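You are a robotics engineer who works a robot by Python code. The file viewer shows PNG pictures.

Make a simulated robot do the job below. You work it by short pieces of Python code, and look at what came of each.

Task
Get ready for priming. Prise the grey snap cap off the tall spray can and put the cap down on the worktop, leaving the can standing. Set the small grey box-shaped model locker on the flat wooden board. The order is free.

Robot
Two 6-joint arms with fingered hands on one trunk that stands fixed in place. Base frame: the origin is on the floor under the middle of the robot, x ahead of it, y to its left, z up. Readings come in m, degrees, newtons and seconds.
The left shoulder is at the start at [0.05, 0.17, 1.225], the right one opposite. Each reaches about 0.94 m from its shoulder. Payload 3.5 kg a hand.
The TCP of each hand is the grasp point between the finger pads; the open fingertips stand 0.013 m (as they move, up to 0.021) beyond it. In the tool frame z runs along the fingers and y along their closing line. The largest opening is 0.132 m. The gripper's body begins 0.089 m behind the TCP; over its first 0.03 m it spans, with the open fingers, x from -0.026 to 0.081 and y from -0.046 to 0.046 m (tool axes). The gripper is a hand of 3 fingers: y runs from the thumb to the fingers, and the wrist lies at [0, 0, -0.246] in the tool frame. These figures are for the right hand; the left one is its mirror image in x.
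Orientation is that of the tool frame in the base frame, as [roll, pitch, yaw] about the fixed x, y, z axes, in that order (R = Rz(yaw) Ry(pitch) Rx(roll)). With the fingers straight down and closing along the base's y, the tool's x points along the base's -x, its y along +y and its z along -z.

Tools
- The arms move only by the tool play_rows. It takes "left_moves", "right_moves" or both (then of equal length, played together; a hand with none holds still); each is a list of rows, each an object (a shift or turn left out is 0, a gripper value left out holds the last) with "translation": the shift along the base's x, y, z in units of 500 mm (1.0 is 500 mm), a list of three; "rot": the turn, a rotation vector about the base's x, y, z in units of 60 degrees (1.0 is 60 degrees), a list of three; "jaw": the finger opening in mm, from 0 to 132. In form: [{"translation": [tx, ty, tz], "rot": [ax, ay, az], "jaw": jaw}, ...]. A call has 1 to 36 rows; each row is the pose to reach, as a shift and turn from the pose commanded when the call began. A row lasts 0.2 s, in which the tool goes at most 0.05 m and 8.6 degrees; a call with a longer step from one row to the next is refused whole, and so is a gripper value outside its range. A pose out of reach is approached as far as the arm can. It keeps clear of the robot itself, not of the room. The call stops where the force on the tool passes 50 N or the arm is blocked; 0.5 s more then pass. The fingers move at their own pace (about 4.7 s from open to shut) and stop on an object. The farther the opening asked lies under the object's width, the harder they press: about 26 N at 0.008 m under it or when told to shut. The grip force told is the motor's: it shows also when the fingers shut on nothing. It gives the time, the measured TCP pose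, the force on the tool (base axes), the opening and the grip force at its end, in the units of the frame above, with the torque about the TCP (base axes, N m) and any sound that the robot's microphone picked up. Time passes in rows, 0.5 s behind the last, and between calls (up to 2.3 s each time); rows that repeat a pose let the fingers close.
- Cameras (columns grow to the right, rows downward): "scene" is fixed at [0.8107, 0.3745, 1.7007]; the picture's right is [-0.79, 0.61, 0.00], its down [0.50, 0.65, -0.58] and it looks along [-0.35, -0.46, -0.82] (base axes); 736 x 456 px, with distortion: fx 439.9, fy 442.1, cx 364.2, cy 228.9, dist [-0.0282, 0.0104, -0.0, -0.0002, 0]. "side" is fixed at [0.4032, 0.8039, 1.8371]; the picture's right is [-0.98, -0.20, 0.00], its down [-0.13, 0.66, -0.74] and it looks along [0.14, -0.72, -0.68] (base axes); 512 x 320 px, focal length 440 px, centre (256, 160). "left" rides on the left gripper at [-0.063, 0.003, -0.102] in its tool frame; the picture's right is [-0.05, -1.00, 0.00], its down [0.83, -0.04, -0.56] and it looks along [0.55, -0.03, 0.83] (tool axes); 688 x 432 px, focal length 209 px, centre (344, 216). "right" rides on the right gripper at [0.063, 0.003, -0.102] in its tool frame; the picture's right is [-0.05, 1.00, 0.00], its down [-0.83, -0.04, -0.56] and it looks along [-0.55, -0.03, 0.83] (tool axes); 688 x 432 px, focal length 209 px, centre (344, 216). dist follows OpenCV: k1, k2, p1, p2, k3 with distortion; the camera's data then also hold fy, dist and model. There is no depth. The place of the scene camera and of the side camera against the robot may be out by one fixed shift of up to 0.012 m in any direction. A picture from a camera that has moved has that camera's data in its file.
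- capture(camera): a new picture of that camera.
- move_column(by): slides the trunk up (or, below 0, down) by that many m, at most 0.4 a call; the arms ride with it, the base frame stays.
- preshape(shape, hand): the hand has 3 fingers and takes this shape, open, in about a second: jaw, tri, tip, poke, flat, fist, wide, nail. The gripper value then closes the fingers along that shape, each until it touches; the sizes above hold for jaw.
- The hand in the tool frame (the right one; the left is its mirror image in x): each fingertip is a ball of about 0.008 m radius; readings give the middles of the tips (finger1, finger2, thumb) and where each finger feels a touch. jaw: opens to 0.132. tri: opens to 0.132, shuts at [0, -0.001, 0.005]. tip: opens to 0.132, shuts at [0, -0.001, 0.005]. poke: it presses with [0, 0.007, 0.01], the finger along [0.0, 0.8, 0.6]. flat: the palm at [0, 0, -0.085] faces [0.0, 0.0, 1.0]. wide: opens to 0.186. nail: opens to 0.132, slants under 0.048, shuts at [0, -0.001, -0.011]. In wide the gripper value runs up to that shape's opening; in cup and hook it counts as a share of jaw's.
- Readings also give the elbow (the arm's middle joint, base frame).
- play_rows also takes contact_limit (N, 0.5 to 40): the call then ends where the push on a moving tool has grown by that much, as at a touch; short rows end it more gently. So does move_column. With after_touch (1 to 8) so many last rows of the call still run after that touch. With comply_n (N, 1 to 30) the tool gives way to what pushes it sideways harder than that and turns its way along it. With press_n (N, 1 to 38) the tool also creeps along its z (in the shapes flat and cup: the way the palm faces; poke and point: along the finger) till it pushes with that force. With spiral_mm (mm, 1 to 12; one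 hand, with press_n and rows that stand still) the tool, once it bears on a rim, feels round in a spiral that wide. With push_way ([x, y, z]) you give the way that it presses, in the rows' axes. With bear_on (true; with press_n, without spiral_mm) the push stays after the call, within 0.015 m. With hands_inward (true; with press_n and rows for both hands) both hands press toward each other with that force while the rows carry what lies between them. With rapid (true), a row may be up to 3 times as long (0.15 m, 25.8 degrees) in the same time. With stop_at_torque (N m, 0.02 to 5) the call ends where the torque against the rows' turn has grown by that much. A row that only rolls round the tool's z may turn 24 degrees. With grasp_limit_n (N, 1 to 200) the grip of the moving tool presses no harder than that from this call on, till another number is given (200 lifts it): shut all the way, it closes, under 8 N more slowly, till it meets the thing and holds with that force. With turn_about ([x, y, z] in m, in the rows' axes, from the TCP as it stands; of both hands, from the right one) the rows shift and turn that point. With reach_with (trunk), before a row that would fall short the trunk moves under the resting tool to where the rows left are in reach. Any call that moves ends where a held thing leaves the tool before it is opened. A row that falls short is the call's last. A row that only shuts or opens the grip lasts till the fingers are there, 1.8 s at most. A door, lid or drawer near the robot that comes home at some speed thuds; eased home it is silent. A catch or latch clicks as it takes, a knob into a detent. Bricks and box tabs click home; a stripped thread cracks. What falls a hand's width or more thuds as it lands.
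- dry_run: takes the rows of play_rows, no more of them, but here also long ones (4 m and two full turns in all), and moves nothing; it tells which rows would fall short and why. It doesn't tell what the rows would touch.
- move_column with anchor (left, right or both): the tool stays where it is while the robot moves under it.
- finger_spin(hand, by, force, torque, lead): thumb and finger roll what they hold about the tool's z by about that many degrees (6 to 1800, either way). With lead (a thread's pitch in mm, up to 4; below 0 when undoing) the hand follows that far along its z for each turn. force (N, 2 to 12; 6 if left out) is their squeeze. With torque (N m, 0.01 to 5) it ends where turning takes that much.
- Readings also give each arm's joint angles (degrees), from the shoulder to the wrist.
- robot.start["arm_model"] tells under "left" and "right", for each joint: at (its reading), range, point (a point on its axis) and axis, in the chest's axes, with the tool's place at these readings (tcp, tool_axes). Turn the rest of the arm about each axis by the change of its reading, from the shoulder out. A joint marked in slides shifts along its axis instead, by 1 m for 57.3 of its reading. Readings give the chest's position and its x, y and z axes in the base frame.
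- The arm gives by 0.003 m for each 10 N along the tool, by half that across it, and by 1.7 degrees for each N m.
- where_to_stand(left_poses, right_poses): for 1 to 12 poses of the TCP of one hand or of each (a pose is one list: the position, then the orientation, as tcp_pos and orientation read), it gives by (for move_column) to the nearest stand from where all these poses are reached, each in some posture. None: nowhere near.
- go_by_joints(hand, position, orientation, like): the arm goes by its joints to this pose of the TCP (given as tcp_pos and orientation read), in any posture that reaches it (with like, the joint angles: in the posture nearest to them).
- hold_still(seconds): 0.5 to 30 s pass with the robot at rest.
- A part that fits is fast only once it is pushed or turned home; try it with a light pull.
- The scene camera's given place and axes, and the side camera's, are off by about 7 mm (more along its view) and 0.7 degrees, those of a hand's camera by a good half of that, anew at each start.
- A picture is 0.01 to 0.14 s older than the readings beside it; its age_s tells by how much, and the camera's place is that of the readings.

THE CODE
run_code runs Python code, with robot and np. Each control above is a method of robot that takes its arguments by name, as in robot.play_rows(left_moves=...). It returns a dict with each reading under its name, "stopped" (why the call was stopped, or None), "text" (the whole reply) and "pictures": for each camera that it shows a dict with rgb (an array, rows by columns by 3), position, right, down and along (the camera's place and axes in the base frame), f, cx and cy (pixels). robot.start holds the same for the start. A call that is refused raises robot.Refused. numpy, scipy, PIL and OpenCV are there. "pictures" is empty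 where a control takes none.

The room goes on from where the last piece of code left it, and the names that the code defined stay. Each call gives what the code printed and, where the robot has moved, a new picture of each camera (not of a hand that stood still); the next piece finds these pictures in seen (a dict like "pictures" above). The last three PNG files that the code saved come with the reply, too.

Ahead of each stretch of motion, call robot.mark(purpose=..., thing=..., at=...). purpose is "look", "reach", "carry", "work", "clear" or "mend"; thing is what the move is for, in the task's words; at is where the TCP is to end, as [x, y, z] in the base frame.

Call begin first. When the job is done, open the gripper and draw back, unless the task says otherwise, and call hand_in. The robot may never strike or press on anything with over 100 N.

Request:
begin()

```text
The code runs in /workdir/runs/start0.
time_s: 0.0
left_tcp_pos: [0.6301, 0.224, 1.2455]
left_orientation: [179.9, 0.0, -179.9]
left_force: [0.2, 0.2, 0.2]
left_moment: [0.01, -0.01, 0.0]
left_grip_width: 0.1319
left_grip_force: 0.1
left_shape: jaw
left_fingertips: [[-0.0116, 0.0737, 0.005], [0.0121, 0.074, 0.0058], [-0.0002, -0.0756, 0.0035]]
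left_joint angles: [5.4, 114.7, 0.0, 12.7, 0.0, -114.7, 84.6]
left_elbow: [0.5391, 0.2158, 1.4507]
right_tcp_pos: [0.512, -0.2294, 1.1715]
right_orientation: [-180.0, 0.1, -180.0]
right_force: [-0.1, -0.2, -0.8]
right_moment: [0.02, 0.02, 0.01]
right_grip_width: 0.1317
right_grip_force: 0.2
right_shape: jaw
right_fingertips: [[0.0126, 0.0735, 0.005], [-0.0119, 0.0736, 0.0051], [-0.0002, -0.0752, 0.0039]]
right_joint angles: [7.3, 112.5, 0.0, 4.8, 0.0, -112.4, -97.3]
right_elbow: [0.4217, -0.2195, 1.378]
trunk travel left (down, up): [-0.71, 0.0]
chest position: [0.0009, 0.0008, 1.2237]
chest axes: [[1.0, 0.0, -0.0002], [0.0, 1.0, 0.0], [0.0002, 0.0, 1.0]]
at 0 s; pictures: scene, right, left, side
```

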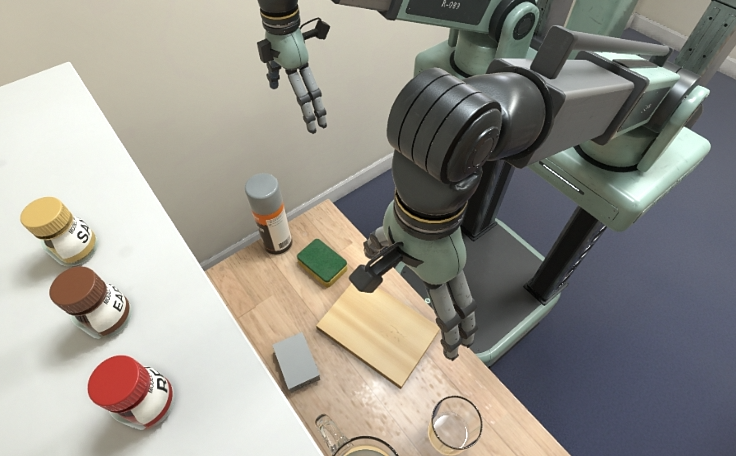

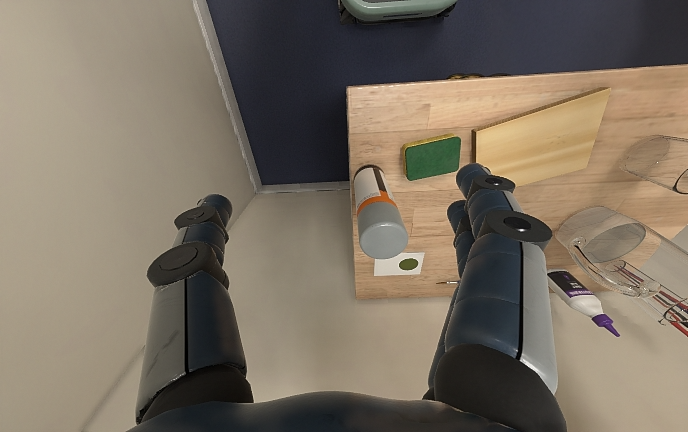

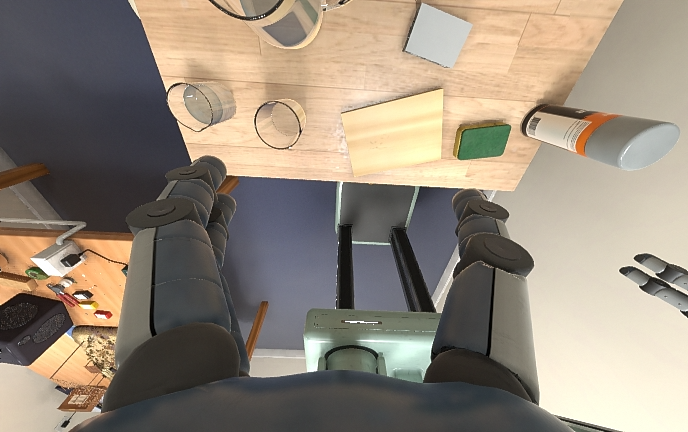

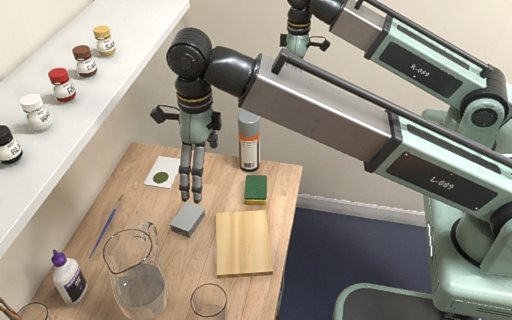

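```python
import numpy as np, cv2
from PIL import Image
S=robot.start
print(S.keys())
for k,v in S['pictures'].items():
    print(k,{a:b for a,b in v.items() if a!='rgb'})
print(S['arm_model'])
P0=S['pictures']
def crop(p,x0,y0,x1,y1,s,name,grid=True):
    im=p['rgb'][y0:y1,x0:x1]
    im=cv2.resize(np.ascontiguousarray(im),None,fx=s,fy=s,interpolation=cv2.INTER_CUBIC)
    if grid:
        st=10 if s>=6 else 20
        for x in range((x0//st+1)*st,x1,st):
            X=int((x-x0+0.5)*s); cv2.line(im,(X,0),(X,8),(255,0,0),1); cv2.putText(im,str(x),(X-12,20),0,0.35,(255,0,0),1)
        for y in range((y0//st+1)*st,y1,st):
            Y=int((y-y0+0.5)*s); cv2.line(im,(0,Y),(8,Y),(255,0,0),1); cv2.putText(im,str(y),(10,Y+4),0,0.35,(255,0,0),1)
    Image.fromarray(im).save(name)
crop(P0['scene'],220,160,460,410,4,'a.png')
crop(P0['side'],140,95,310,290,5,'b.png')
crop(P0['left'],320,0,688,200,3,'c.png')
```

```text
dict_keys(['stopped', 'text', 'time_s', 'left_tcp_pos', 'left_orientation', 'left_force', 'left_moment', 'left_grip_width', 'left_grip_force', 'left_shape', 'left_fingertips', 'left_joint angles', 'left_elbow', 'right_tcp_pos', 'right_orientation', 'right_force', 'right_moment', 'right_grip_width', 'right_grip_force', 'right_shape', 'right_fingertips', 'right_joint angles', 'right_elbow', 'trunk travel left (down, up)', 'chest position', 'chest axes', 'pictures', 'arm_model'])
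scene {'position': array([0.8107, 0.3745, 1.7007]), 'right': array([-0.7918,  0.6108,  0.    ]), 'down': array([ 0.4995,  0.6474, -0.5756]), 'along': array([-0.3516, -0.4558, -0.8177]), 'f': 439.9, 'cx': 364.2, 'cy': 228.9, 'fy': 442.1, 'dist': array([-0.0282,  0.0104, -0.    , -0.0002,  0.    ]), 'model': 'radial', 'age_s': 0.022}
right {'position': array([ 0.4483, -0.2262,  1.2721]), 'right': array([ 5.140e-02,  9.986e-01, -7.000e-04]), 'down': array([ 0.8302, -0.0424,  0.5559]), 'along': array([ 0.5551, -0.0292, -0.8312]), 'f': 209.4, 'cx': 344.0, 'cy': 216.0, 'age_s': 0.043}
left {'position': array([0.6928, 0.2273, 1.3478]), 'right': array([ 5.180e-02, -9.987e-01, -8.000e-04]), 'down': array([-0.8297, -0.0434,  0.5565]), 'along': array([-0.5557, -0.0282, -0.8309]), 'f': 209.4, 'cx': 344.0, 'cy': 216.0, 'age_s': 0.028}
side {'position': array([0.4032, 0.8039, 1.8371]), 'right': array([-0.9806, -0.1962,  0.    ]), 'down': array([-0.1326,  0.6628, -0.737 ]), 'along': array([ 0.1446, -0.7226, -0.6759]), 'f': 439.6, 'cx': 256.0, 'cy': 160.0, 'age_s': 0.039}
{'left': {'at': [5.36, 114.66, 0.01, 12.72, 0.0, -114.65, 84.64], 'range': [[-107.0, 107.0], [38.0, 138.0], [0.0, 0.0], [0.0, 16.0], [-164.0, 164.0], [-115.0, 115.0], [-172.0, 172.0]], 'point': [[0.0498, 0.17, -0.1293], [0.0498, 0.17, 0.0007], [0.3212, 0.1955, 0.1259], [0.5401, 0.216, 0.2269], [0.5401, 0.216, 0.2269], [0.6306, 0.2245, 0.2686], [0.6306, 0.2245, 0.2036]], 'axis': [[-0.0002, 0.0, 1.0], [0.0934, -0.9956, 0.0], [0.0, 0.0, 0.0], [0.9048, 0.0849, 0.4173], [-0.9048, -0.0849, -0.4173], [0.0934, -0.9956, 0.0], [-0.0002, -0.0001, 1.0]], 'slides': [False, False, False, True, False, False, False], 'tcp': [0.6306, 0.2245, 0.0223], 'tool_axes': [[-1.0, 0.0, -0.0002], [0.0, 1.0, 0.0001], [0.0002, 0.0001, -1.0]]}, 'right':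 {'at': [7.33, 112.47, 0.0, 4.78, -0.02, -112.37, -97.32], 'range': [[-107.0, 107.0], [38.0, 138.0], [0.0, 0.0], [0.0, 16.0], [-164.0, 164.0], [-115.0, 115.0], [-172.0, 172.0]], 'point': [[0.0498, -0.17, -0.1293], [0.0498, -0.17, 0.0007], [0.3247, -0.2054, 0.1154], [0.4195, -0.2176, 0.155], [0.4195, -0.2176, 0.155], [0.5112, -0.2294, 0.1932], [0.5113, -0.2294, 0.1282]], 'axis': [[0.0002, 0.0, -1.0], [-0.1276, -0.9918, 0.0], [0.0, 0.0, 0.0], [0.9165, -0.1179, 0.3824], [0.9165, -0.1179, 0.3824], [-0.1277, -0.9918, 0.0002], [0.0019, -0.0005, -1.0]], 'slides': [False, False, False, True, False, False, False], 'tcp': [0.5116, -0.2295, -0.0531], 'tool_axes': [[-1.0, 0.0004, -0.0019], [0.0004, 1.0, -0.0005], [0.0019, -0.0005, -1.0]]}}
at 0 s; pictures: a.png, b.png, c.png
```

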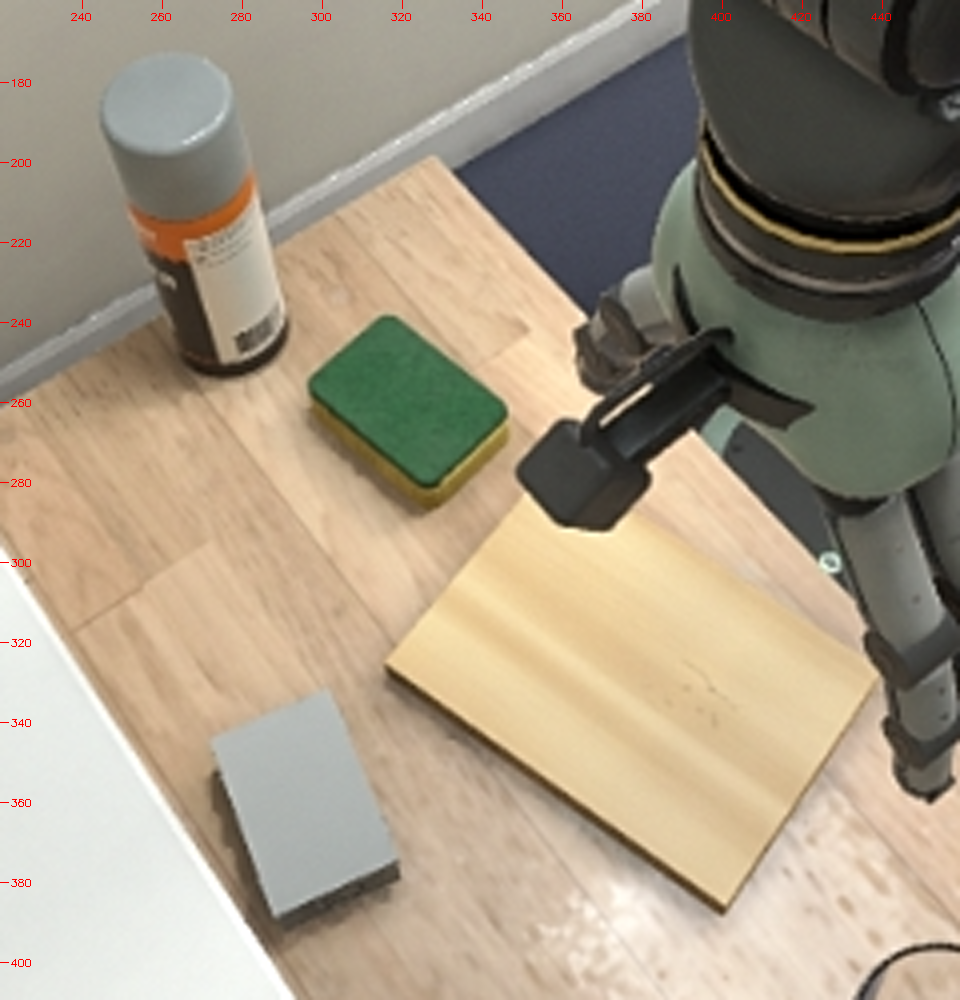

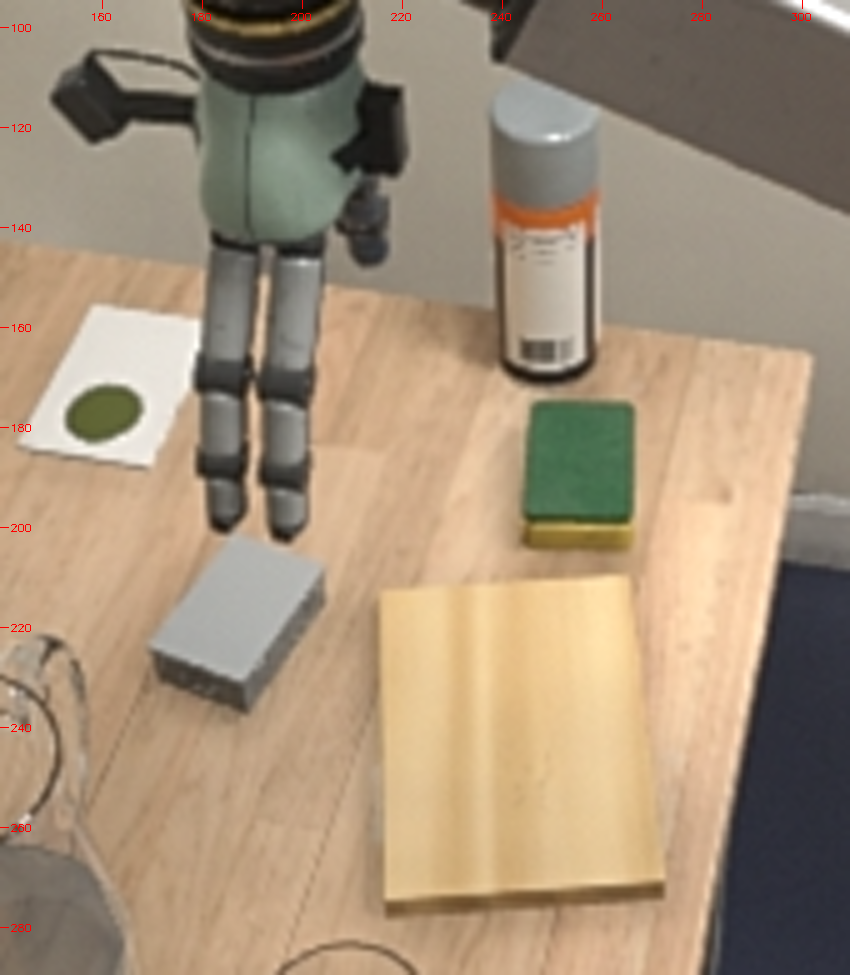

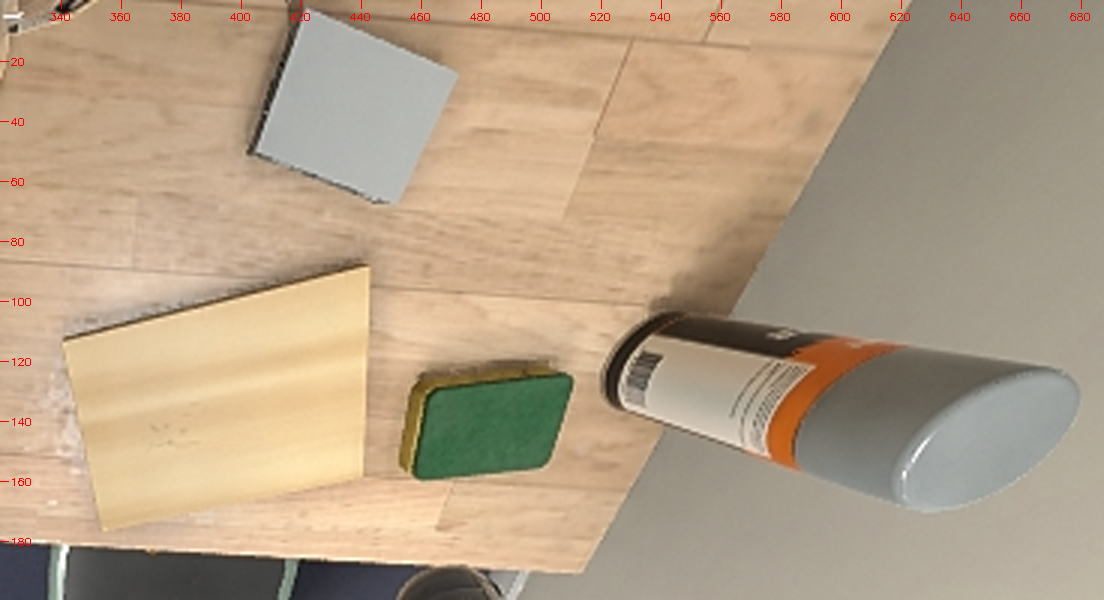

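```python
def ray(p,u,v):
    fy=p.get('fy',p['f'])
    if 'dist' in p:
        K=np.array([[p['f'],0,p['cx']],[0,fy,p['cy']],[0,0,1]])
        x,y=cv2.undistortPoints(np.array([[[u,v]]],float),K,np.array(p['dist'],float))[0,0]
    else:
        x=(u-p['cx'])/p['f'];y=(v-p['cy'])/fy
    d=np.array(p['right'])*x+np.array(p['down'])*y+np.array(p['along'])
    return np.array(p['position']),d/np.linalg.norm(d)
def proj(p,X):
    X=np.atleast_2d(np.array(X,float))-p['position']
    x=X@p['right']/(X@p['along']);y=X@p['down']/(X@p['along'])
    if 'dist' in p:
        k1,k2,p1,p2,k3=p['dist'];r2=x*x+y*y;c=1+k1*r2+k2*r2*r2
        x,y=x*c+2*p1*x*y+p2*(r2+2*x*x),y*c+p1*(r2+2*y*y)+2*p2*x*y
    return np.stack([p['cx']+p['f']*x,p['cy']+p.get('fy',p['f'])*y],1)
def tri(obs):
    A=np.zeros((3,3));b=np.zeros(3)
    for p,u,v in obs:
        o,d=ray(p,u,v);M=np.eye(3)-np.outer(d,d);A+=M;b+=M@o
    X=np.linalg.solve(A,b)
    return X.round(4),[ (proj(p,X)[0]-[u,v]).round(1).tolist() for p,u,v in obs]
def onz(p,u,v,z):
    o,d=ray(p,u,v);return (o+d*(z-o[2])/d[2]).round(4)
sc,sd,lf,rt=P0['scene'],P0['side'],P0['left'],P0['right']
def A(x,y):return (sc,220+x/4-.5,160+y/4-.5)
def B(x,y):return (sd,140+x/5-.5,95+y/5-.5)
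def C(x,y):return (lf,320+x/3-.5,y/3-.5)
print('table corner',tri([A(433,156),B(811,353),C(581,573),(rt,346.5,86)]))
print('board far right',tri([A(385,665),B(380,591),C(368,266)]))
print('board far left',tri([A(724,905),B(386,899),C(64,340)]))
print('board near left',tri([B(664,881),C(103,530),(rt,611,87)]))
print('board near right',tri([B(628,575),C(362,477),(rt,475,130)]))
print('lock1',tri([A(326,689),B(324,565),C(396,204)]))
print('lock2',tri([A(211,738),B(237,533),C(459,74)]))
print('lock3',tri([A(277,916),B(151,647),C(306,8)]))
print('lock4',tri([A(398,860),B(243,682),C(255,151)]))
print('captop',tri([A(168,104),B(543,110),C(987,438),(rt,383,240)]))
crop(rt,330,120,480,310,6,'a.png')
crop(rt,440,60,688,350,4,'b.png')
crop(sd,0,0,512,320,2,'c.png')
```

```text
table corner (array([ 0.4645, -0.2239,  0.8655]), [[-0.9, -2.2], [-1.5, 3.2], [1.0, 2.5], [-0.4, 1.6]])
board far right (array([0.6778, 0.0464, 0.9011]), [[-0.7, -2.6], [-3.0, 1.8], [-0.0, 3.6]])
board far left (array([0.6239, 0.2313, 0.895 ]), [[-2.8, -1.9], [-3.0, 1.7], [-0.5, 4.6]])
board near left (array([0.4887, 0.1898, 0.8862]), [[-1.6, 2.3], [1.6, 3.7], [-2.8, 3.4]])
board near right (array([ 0.5421, -0.0033,  0.8855]), [[-1.3, 2.7], [2.2, 3.5], [-1.1, 2.4]])
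lock1 (array([0.7087, 0.0462, 0.9166]), [[-0.4, -2.6], [-2.9, 1.6], [-0.0, 3.7]])
lock2 (array([0.7633, 0.0342, 0.9188]), [[-0.2, -3.1], [-3.2, 1.4], [-0.8, 4.4]])
lock3 (array([0.7825, 0.1204, 0.9201]), [[-0.7, -3.6], [-3.2, 1.0], [-1.7, 5.0]])
lock4 (array([0.7274, 0.1322, 0.9176]), [[-0.9, -3.1], [-3.0, 1.3], [-0.9, 4.0]])
captop (array([ 0.63  , -0.1863,  1.0639]), [[-1.6, -2.2], [-1.8, 3.2], [-0.6, 5.3], [-1.1, 1.6]])
at 0 s; pictures: a.png, b.png, c.png
```

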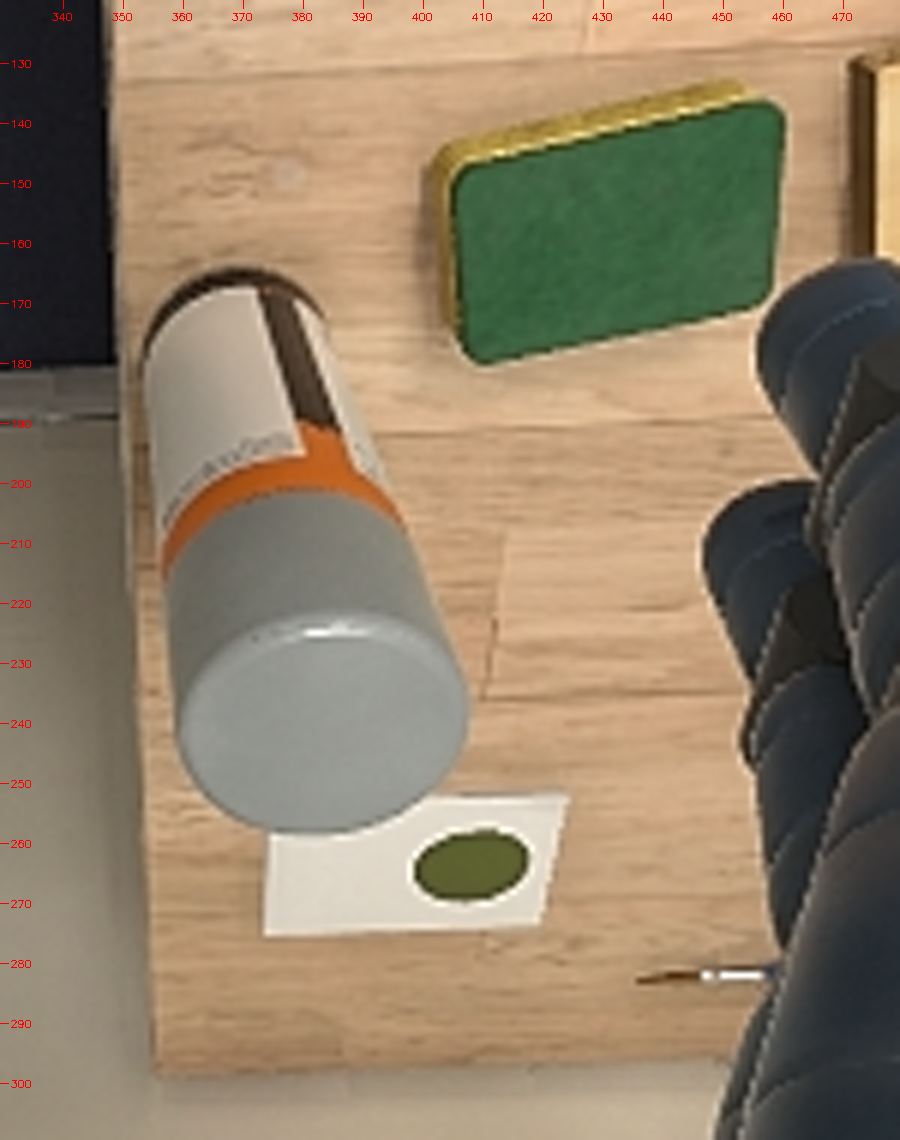

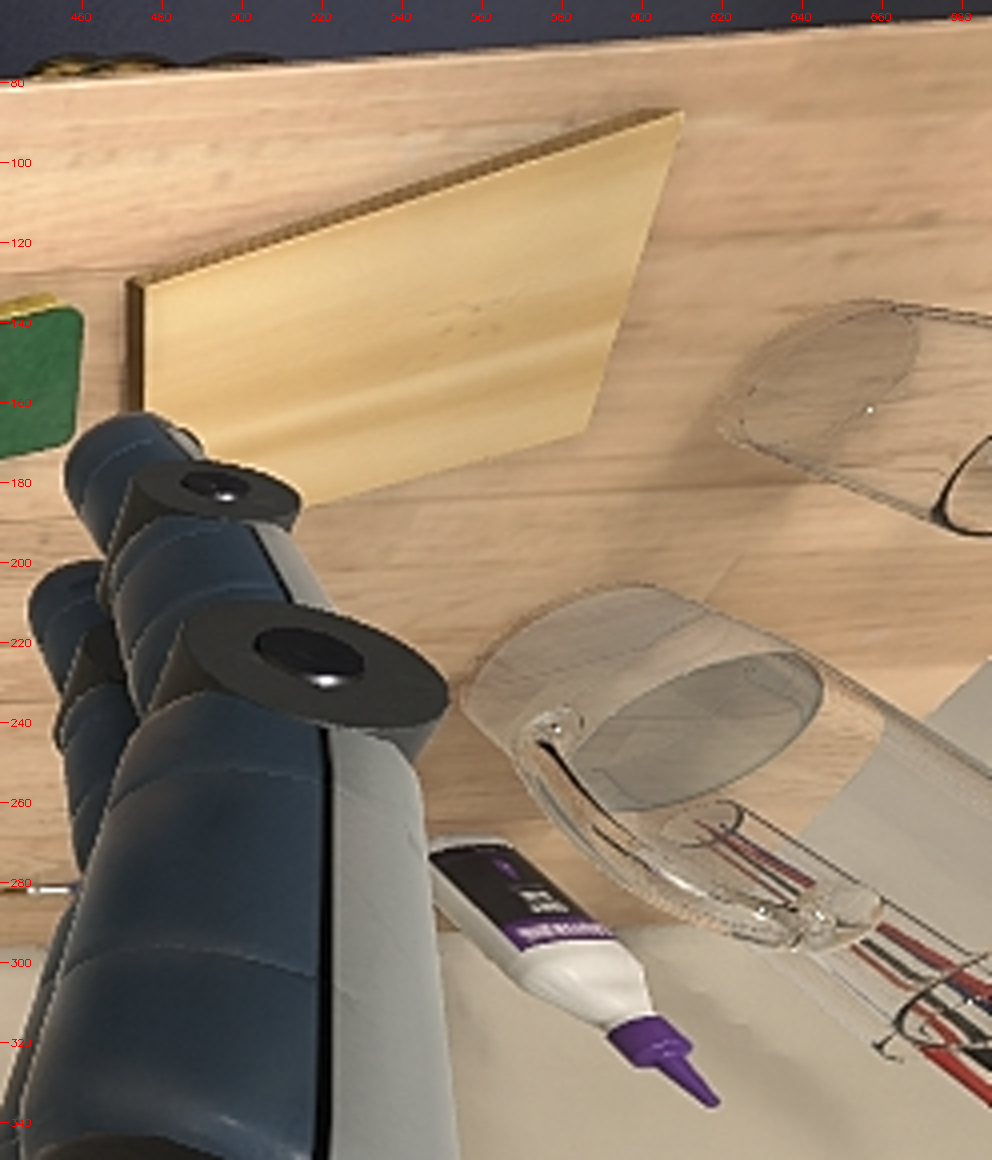

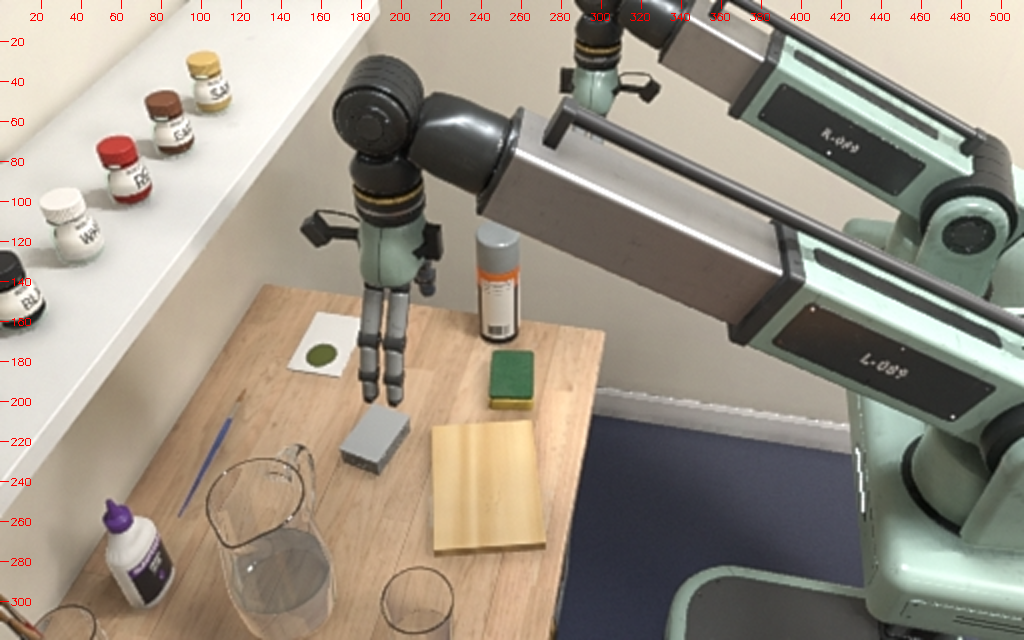

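```python
from scipy.spatial.transform import Rotation as Ro
def Rm(o): return Ro.from_euler('xyz',o,degrees=True).as_matrix()
def tips(r,h): return np.array(r[h+'_tcp_pos'])+np.array(r[h+'_fingertips'])@Rm(r[h+'_orientation']).T
for h in ['left','right']:
    T=tips(S,h);print(h,T.round(4))
    for k in P0: print(' ',k,proj(P0[k],T).round(1).tolist())
def multi(items,name,s=8,w=30):
    ims=[]
    for p,u,v in items:
        x0=int(u)-w;y0=int(v)-w
        pad=cv2.copyMakeBorder(p['rgb'],w+5,w+5,w+5,w+5,cv2.BORDER_CONSTANT)
        im=pad[y0+w+5:y0+3*w+5,x0+w+5:x0+3*w+5]
        im=cv2.resize(np.ascontiguousarray(im),None,fx=s,fy=s,interpolation=cv2.INTER_CUBIC)
        X=int((u-x0+.5)*s);Y=int((v-y0+.5)*s)
        cv2.drawMarker(im,(X,Y),(255,0,0),0,10,1)
        cv2.putText(im,f'{u:.1f},{v:.1f}',(5,15),0,0.5,(255,0,0),1)
        ims.append(im)
    while len(ims)%3: ims.append(ims[0]*0)
    Image.fromarray(np.vstack([np.hstack(ims[i:i+3]) for i in range(0,len(ims),3)])).save(name)
TL=tips(S,'left');TR=tips(S,'right')
it=[(sc,*proj(sc,t)[0]) for t in list(TL)+list(TR)]+[(sd,*proj(sd,t)[0]) for t in TL]+[(lf,*proj(lf,t)[0]) for t in TR[:2]]
multi(it,'a.png',s=8,w=20)
crop(sc,0,0,400,456,3,'b.png')
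crop(lf,140,0,380,200,4,'c.png')
```

```text
left [[0.6416 0.2977 1.2406]
 [0.6179 0.298  1.2398]
 [0.6304 0.1484 1.2419]]
  scene [[445.3, 351.2], [461.1, 338.7], [368.0, 251.5]]
  right [[1289.0, 430.0], [1398.9, 415.4], [1040.5, 431.3]]
  left [[211.9, 179.4], [223.6, 214.4], [470.8, 209.7]]
  side [[182.4, 199.7], [194.9, 202.0], [210.4, 147.5]]
right [[ 0.4994 -0.1559  1.1665]
 [ 0.5239 -0.1558  1.1664]
 [ 0.5122 -0.3046  1.1676]]
  scene [[321.0, 121.7], [309.6, 127.5], [272.2, 82.9]]
  right [[477.8, 180.6], [465.7, 217.7], [218.1, 213.1]]
  left [[634.3, 275.3], [650.7, 261.8], [756.3, 273.4]]
  side [[291.6, 101.4], [282.4, 100.4], [294.3, 71.4]]
at 0 s; pictures: a.png, b.png, c.png
```

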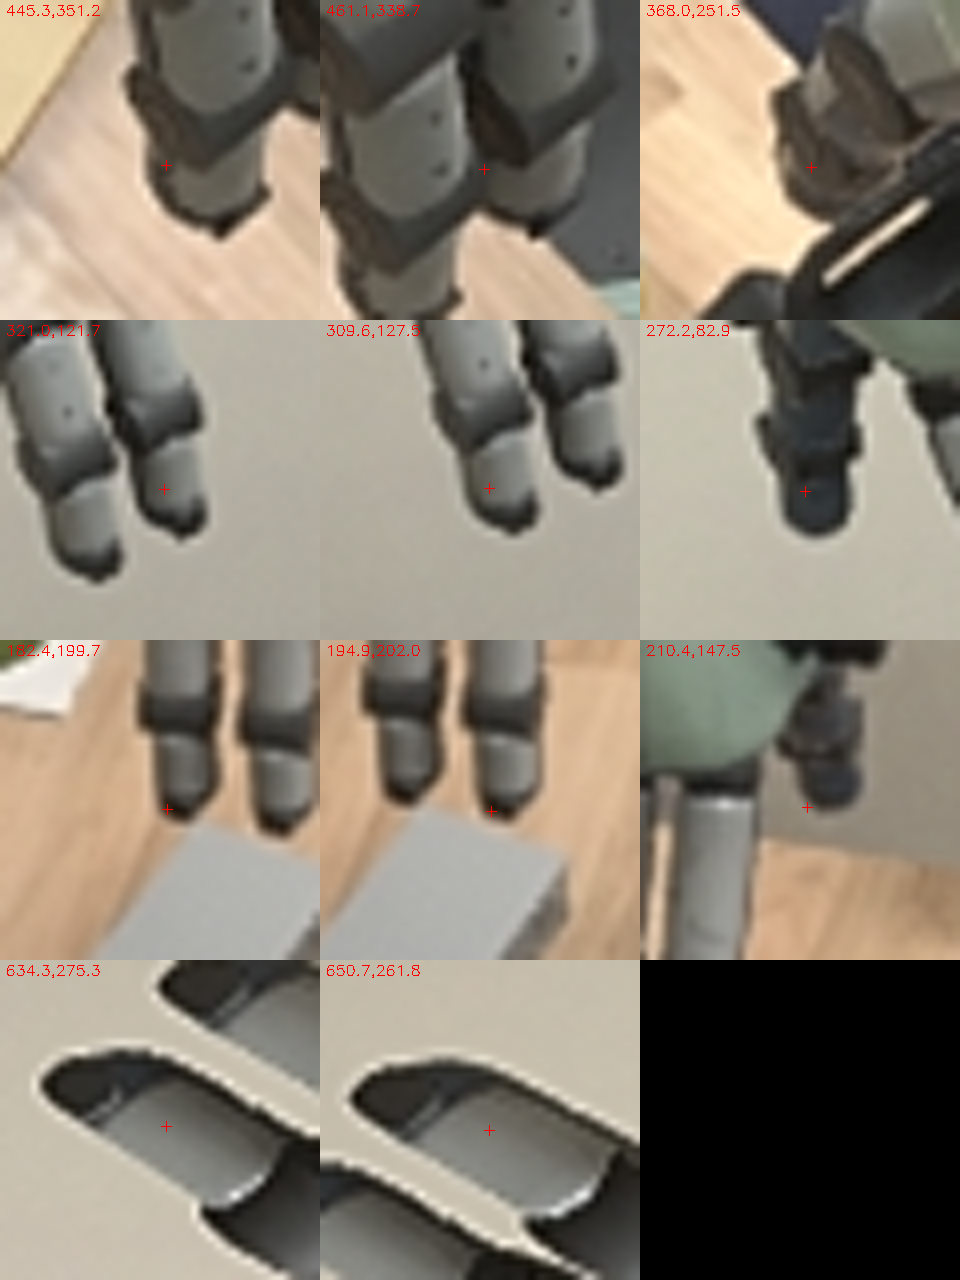

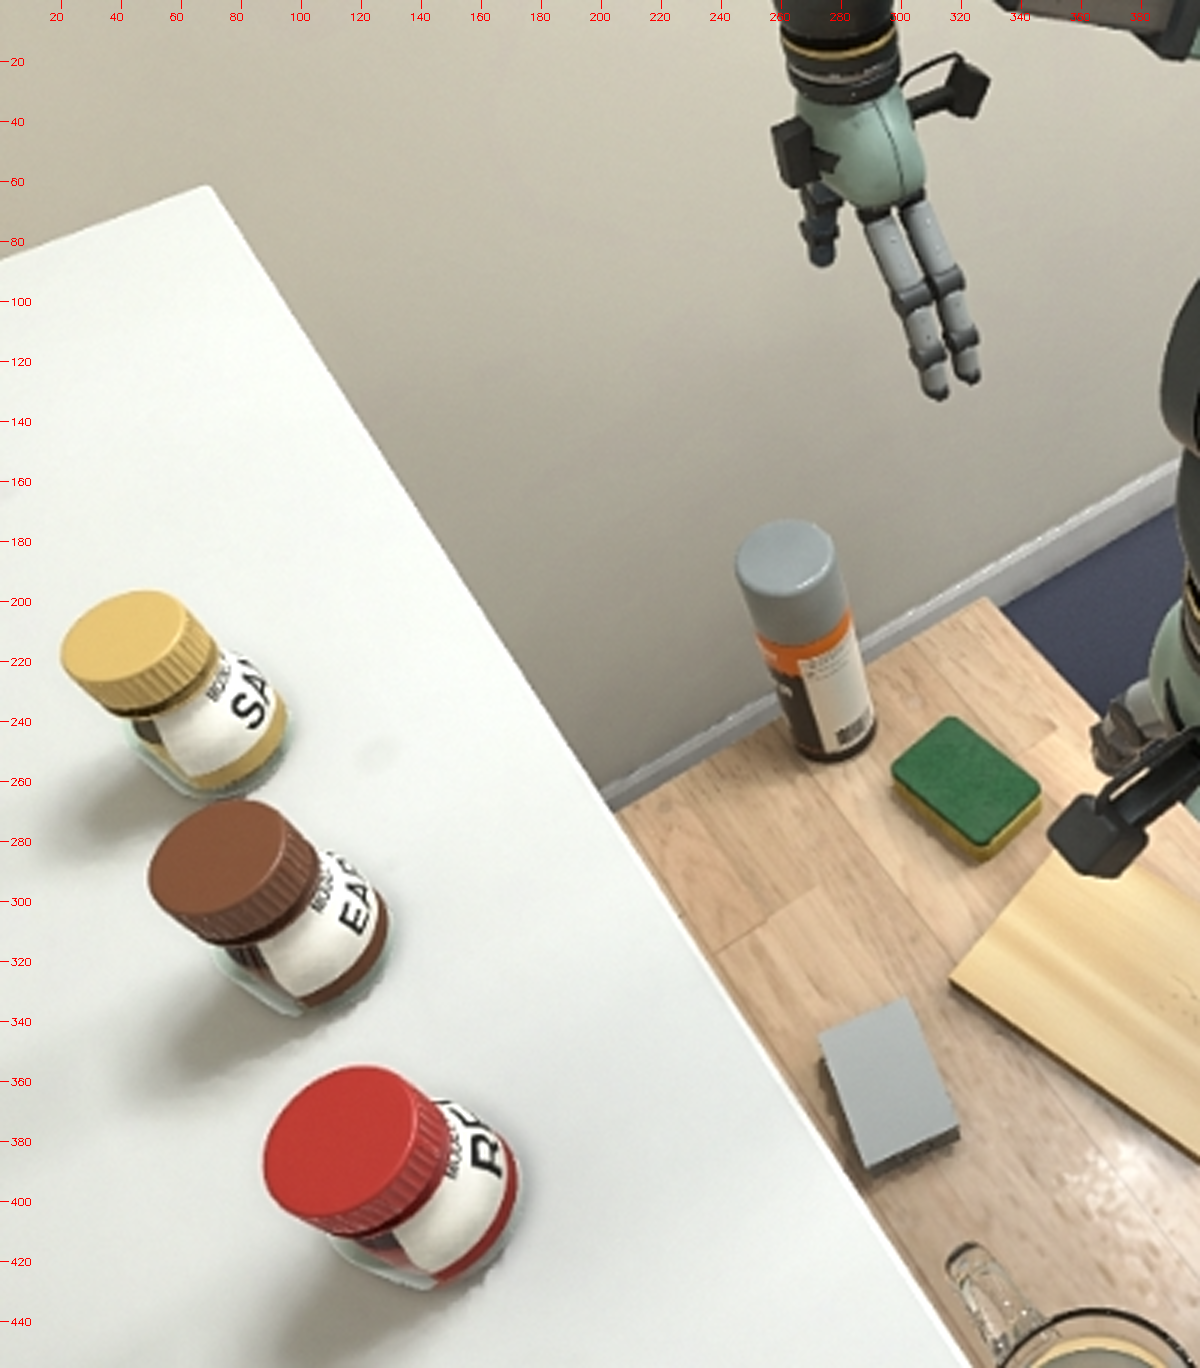

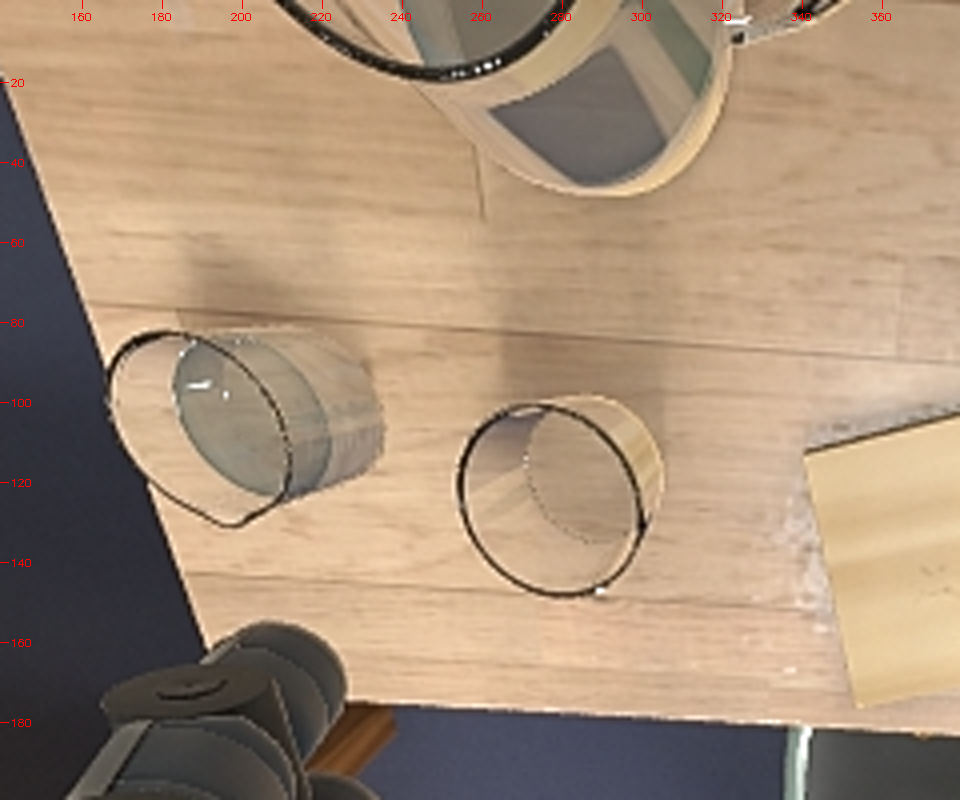

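```python
from scipy.optimize import least_squares
def corr(p,x):
    q=dict(p);R=Ro.from_rotvec(x[3:6]).as_matrix()
    q['position']=p['position']+x[:3]
    for k in['right','down','along']:q[k]=R@p[k]
    return q
def a(x,y):return ('scene',220+x/4-.5,160+y/4-.5)
def b(x,y):return ('side',140+x/5-.5,95+y/5-.5)
def c(x,y):return ('left',320+x/3-.5,y/3-.5)
def d(x,y):return ('right',330+x/6-.5,120+y/6-.5)
def e(x,y):return ('right',440+x/4-.5,60+y/4-.5)
pts={
'tc':('T',[a(433,156),b(811,353),c(581,573),('right',346.3,86)]),
'tf':('T',[('side',131.5,142),d(155,1075)]),
'card1':('T',[b(93,305),d(263,935)]),
'card2':('T',[b(19,444),d(541,925)]),
'card3':('T',[b(151,466),d(569,796)]),
'bfr':('B',[a(385,665),b(380,591),c(368,266)]),
'bfl':('B',[a(724,905),b(386,899),c(64,340),e(586,430)]),
'bnl':('B',[b(664,881),c(103,530),e(685,112)]),
'bnr':('B',[b(628,575),c(362,477),e(146,287)]),
'l1':('L',[a(326,689),b(324,565),c(396,204)]),
'l2':('L',[a(211,738),b(237,533),c(459,74)]),
'l3':('L',[a(277,916),b(151,647),c(306,8)]),
'l4':('L',[a(398,860),b(243,682),c(255,151)]),
'cap':('C',[a(168,104),b(543,110),d(325,730)]),
'j1':('J',[('scene',41,213),('side',101,30)]),
'j2':('J',[('scene',72.5,285),('side',81,49.5)]),
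'j3':('J',[('scene',113,380),('side',58,73.5)]),
'glass':('G',[('scene',456,421),('side',208.5,301.5),('left',277,124)]),
}
known=[(TL[0],'scene',450.5,352.5),(TL[1],'scene',466.5,339.5),(TR[0],'scene',321.8,122.8),(TR[1],'scene',311,128),(TR[2],'scene',273.5,84),
(TL[0],'side',184.3,196.7),(TL[1],'side',196.6,198.7),(TL[2],'side',213.1,143.8),(TR[0],'left',628,271),(TR[1],'left',643.5,258.5)]
cams=['scene','side','left','right'];lv=list('TBLCJG');names=list(pts)
x0=[0]*24+[0.87,0.885,0.91,1.06,1.4,0.98]
for n in names: x0+=list(tri([(P0[k],u,v) for k,u,v in pts[n][1]])[0][:2])
def res(x,pr=False):
    Cc={k:corr(P0[k],x[6*i:6*i+6]) for i,k in enumerate(cams)};r=[]
    for i,k in enumerate(cams):
        sp,sr=(0.007,0.008) if i<2 else (0.003,0.005)
        r+=list(x[6*i:6*i+3]/sp)+list(x[6*i+3:6*i+6]/sr)
    for j,n in enumerate(names):
        X=[x[30+2*j],x[31+2*j],x[24+lv.index(pts[n][0])]]
        rr=[proj(Cc[k],X)[0]-[u,v] for k,u,v in pts[n][1]]
        if pr:print(n,np.round(X,4),np.round(rr,1).tolist())
        r+=list(np.ravel(rr)/0.6)
    for X,k,u,v in known:
        rr=proj(Cc[k],X)[0]-[u,v]
        if pr:print(k,rr.round(1))
        r+=list(rr/(2.5 if k=='left' else 1.0))
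    return np.array(r)
sol=least_squares(res,np.array(x0,float));res(sol.x,True)
CX={k:sol.x[6*i:6*i+6] for i,k in enumerate(cams)}
for k in CX:print(k,CX[k][:3].round(4),np.degrees(CX[k][3:]).round(2))
Q={k:corr(P0[k],CX[k]) for k in cams}
print(np.sqrt(np.diag(np.linalg.inv(sol.jac.T@sol.jac)))[24:].round(4))
```

```text
tc [ 0.4664 -0.2234  0.8688] [[-0.2, -0.8], [0.1, -0.5], [-0.2, 0.3], [0.5, 0.3]]
tf [ 1.0417 -0.2207  0.8688] [[0.7, -0.7], [0.7, 0.8]]
card1 [ 0.9299 -0.1695  0.8688] [[-0.0, 0.4], [-0.2, 0.0]]
card2 [ 0.9284 -0.0396  0.8688] [[-0.2, 0.9], [-0.6, -0.2]]
card3 [ 0.8444 -0.0394  0.8688] [[-0.4, 0.6], [-0.5, -0.4]]
bfr [0.6775 0.0378 0.8844] [[0.2, -0.3], [0.1, 0.2], [-0.0, -0.4]]
bfl [0.6222 0.2281 0.8844] [[-0.0, -0.2], [-0.0, -0.1], [-0.4, 0.2], [-0.0, 0.4]]
bnl [0.4891 0.1896 0.8844] [[-0.1, -0.3], [-0.1, -0.3], [0.1, -0.2]]
bnr [ 0.5438 -0.0019  0.8844] [[-0.1, 0.2], [0.0, -0.4], [-0.1, -0.3]]
l1 [0.7091 0.0369 0.8985] [[0.3, -0.1], [0.2, 0.1], [0.2, -0.3]]
l2 [0.7661 0.0233 0.8985] [[-0.2, -0.0], [-0.3, -0.2], [-0.1, 0.2]]
l3 [0.7859 0.1118 0.8985] [[-0.3, -0.0], [-0.4, -0.0], [-0.1, 0.3]]
l4 [0.7282 0.1249 0.8985] [[0.3, -0.2], [0.1, 0.2], [0.1, -0.3]]
cap [ 0.6306 -0.1848  1.0648] [[-0.2, 0.0], [0.1, -0.1], [0.1, -0.1]]
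j1 [0.8907 0.0334 1.4119] [[0.0, 0.1], [0.2, -0.3]]
j2 [0.8904 0.1183 1.4119] [[-0.1, 0.1], [0.3, 0.2]]
j3 [0.8908 0.2051 1.4119] [[0.1, -0.1], [-0.5, -0.1]]
glass [0.6063 0.3379 0.9527] [[-0.1, 1.0], [0.0, -0.5], [0.4, 0.8]]
scene [ 0.2 -0.5]
scene [-0.1 -0.3]
scene [0.6 0.2]
scene [0.  0.9]
scene [-0.4  0.6]
side [ 0.3 -0.2]
side [0.5 0.2]
side [-0.3  0.4]
left [1.2 0.8]
left [ 2.  -0.2]
scene [ 0.0032 -0.0024 -0.0043] [-0.42  0.02 -0.34]
side [ 0.0029 -0.0028 -0.0015] [0.44 0.18 0.31]
left [-0.0043 -0.002   0.0016] [-0.1   0.43  0.55]
right [ 0.002   0.0004 -0.0016] [-0.16 -0.25 -0.13]
[0.0031 0.0028 0.0032 0.0021 0.0029 0.0029 0.0017 0.0025 0.0034 0.0033
 0.0028 0.0029 0.0026 0.0025 0.0023 0.0024 0.0013 0.0019 0.0014 0.0015
 0.0016 0.0017 0.0015 0.0018 0.0013 0.0021 0.0014 0.0022 0.0015 0.0018
 0.0014 0.0018 0.0013 0.0021 0.002  0.0041 0.0021 0.0034 0.0021 0.0026
 0.0014 0.0015]
at 0 s; pictures: none, as the robot has not moved
```

```python
qs,qd,ql,qr=Q['scene'],Q['side'],Q['left'],Q['right']
for z in [1.34,1.35,1.36,1.37]:
    print(z,'scene',onz(qs,69,61,z),onz(qs,200,266,z),onz(qs,322,455,z),'side',onz(qd,188,0,z),onz(qd,0,243,z))
print('wall right floor',onz(qr,198,0,0),onz(qr,259,186,0),onz(qs,335,203,0),onz(qs,390,168,0),onz(qd,300,207,0),onz(qd,420,228,0))
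print('back wall floor',onz(qr,340,181,0))
print('sponge',[onz(qs,*a(x,y)[1:],0.897) for x,y in [(388,310),(305,385),(430,492),(512,412)]])
print('jug handle top',tri([(qs,321,417),(qd,150,224)]))
for z in [1.03,1.06,1.09]:print('jug rim',z,onz(qd,128,229,z),onz(qd,128,274,z),onz(qd,103,251,z),onz(qd,152,251,z),onz(qs,365,436,z),onz(ql,252,18,z))
print('jug base',onz(ql,295,48,0.869),onz(qr,556,238,0.869))
def circ(cx,cy,z,r,n=72):
    t=np.linspace(0,2*np.pi,n);return np.stack([cx+r*np.cos(t),cy+r*np.sin(t),z+0*t],1)
def over(p,curves,box,s):
    x0,y0,x1,y1=box
    im=cv2.resize(np.ascontiguousarray(p['rgb'][y0:y1,x0:x1]),None,fx=s,fy=s,interpolation=cv2.INTER_CUBIC)
    for cu in curves:
        for u,v in proj(p,cu): cv2.circle(im,(int((u-x0+.5)*s),int((v-y0+.5)*s)),1,(255,0,0),-1)
    return im
def hs(ims,name):
    H=max(i.shape[0] for i in ims)
    Image.fromarray(np.hstack([cv2.copyMakeBorder(i,0,H-i.shape[0],0,4,cv2.BORDER_CONSTANT) for i in ims])).save(name)
cu=[circ(0.6306,-0.1848,z,r) for z,r in[(0.869,0.032),(1.012,0.032),(1.063,0.031)]]
hs([over(qs,cu,(235,165,300,265),7),over(qd,cu,(228,100,270,178),9),over(qr,cu,(345,155,415,265),7)],'a.png')
hs([over(ql,cu,(510,90,688,180),6)],'b.png')
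```

```text
1.34 scene [ 0.8064 -0.3095  1.34  ] [0.8069 0.1088 1.34  ] [0.8077 0.3114 1.34  ] side [ 0.8213 -0.3055  1.34  ] [0.8232 0.5154 1.34  ]
1.35 scene [ 0.8066 -0.2904  1.35  ] [0.8071 0.1162 1.35  ] [0.8078 0.3131 1.35  ] side [ 0.8129 -0.2832  1.35  ] [0.8148 0.5212 1.35  ]
1.36 scene [ 0.8068 -0.2713  1.36  ] [0.8073 0.1236 1.36  ] [0.808  0.3148 1.36  ] side [ 0.8045 -0.2608  1.36  ] [0.8063 0.5269 1.36  ]
1.37 scene [ 0.807  -0.2522  1.37  ] [0.8075 0.131  1.37  ] [0.8082 0.3165 1.37  ] side [ 0.7962 -0.2385  1.37  ] [0.7979 0.5327 1.37  ]
wall right floor [ 0.1493 -0.8456  0.    ] [ 1.0359 -0.8303  0.    ] [ 0.0922 -0.7983  0.    ] [-0.2723 -0.8101  0.    ] [ 0.4872 -0.8062  0.    ] [-0.1494 -0.7897  0.    ]
back wall floor [ 1.0279 -0.2872  0.    ]
sponge [array([ 0.5618, -0.127 ,  0.897 ]), array([ 0.6243, -0.1145,  0.897 ]), array([ 0.6087, -0.0204,  0.897 ]), array([ 0.547 , -0.0326,  0.897 ])]
jug handle top (array([0.7756, 0.218 , 1.0307]), [[-0.1, 0.5], [0.2, -0.1]])
jug rim 1.03 [0.8204 0.2421 1.03  ] [0.7717 0.3532 1.03  ] [0.8493 0.31   1.03  ] [0.7439 0.2882 1.03  ] [0.7409 0.2759 1.03  ] [0.7335 0.3313 1.03  ]
jug rim 1.06 [0.805  0.2629 1.06  ] [0.7581 0.3699 1.06  ] [0.8328 0.3283 1.06  ] [0.7313 0.3073 1.06  ] [0.7442 0.2803 1.06  ] [0.7293 0.3214 1.06  ]
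jug rim 1.09 [0.7895 0.2837 1.09  ] [0.7445 0.3866 1.09  ] [0.8163 0.3466 1.09  ] [0.7187 0.3264 1.09  ] [0.7475 0.2846 1.09  ] [0.725  0.3114 1.09  ]
jug base [0.7208 0.3151 0.869 ] [0.8138 0.2799 0.869 ]
at 0 s; pictures: a.png, b.png
```

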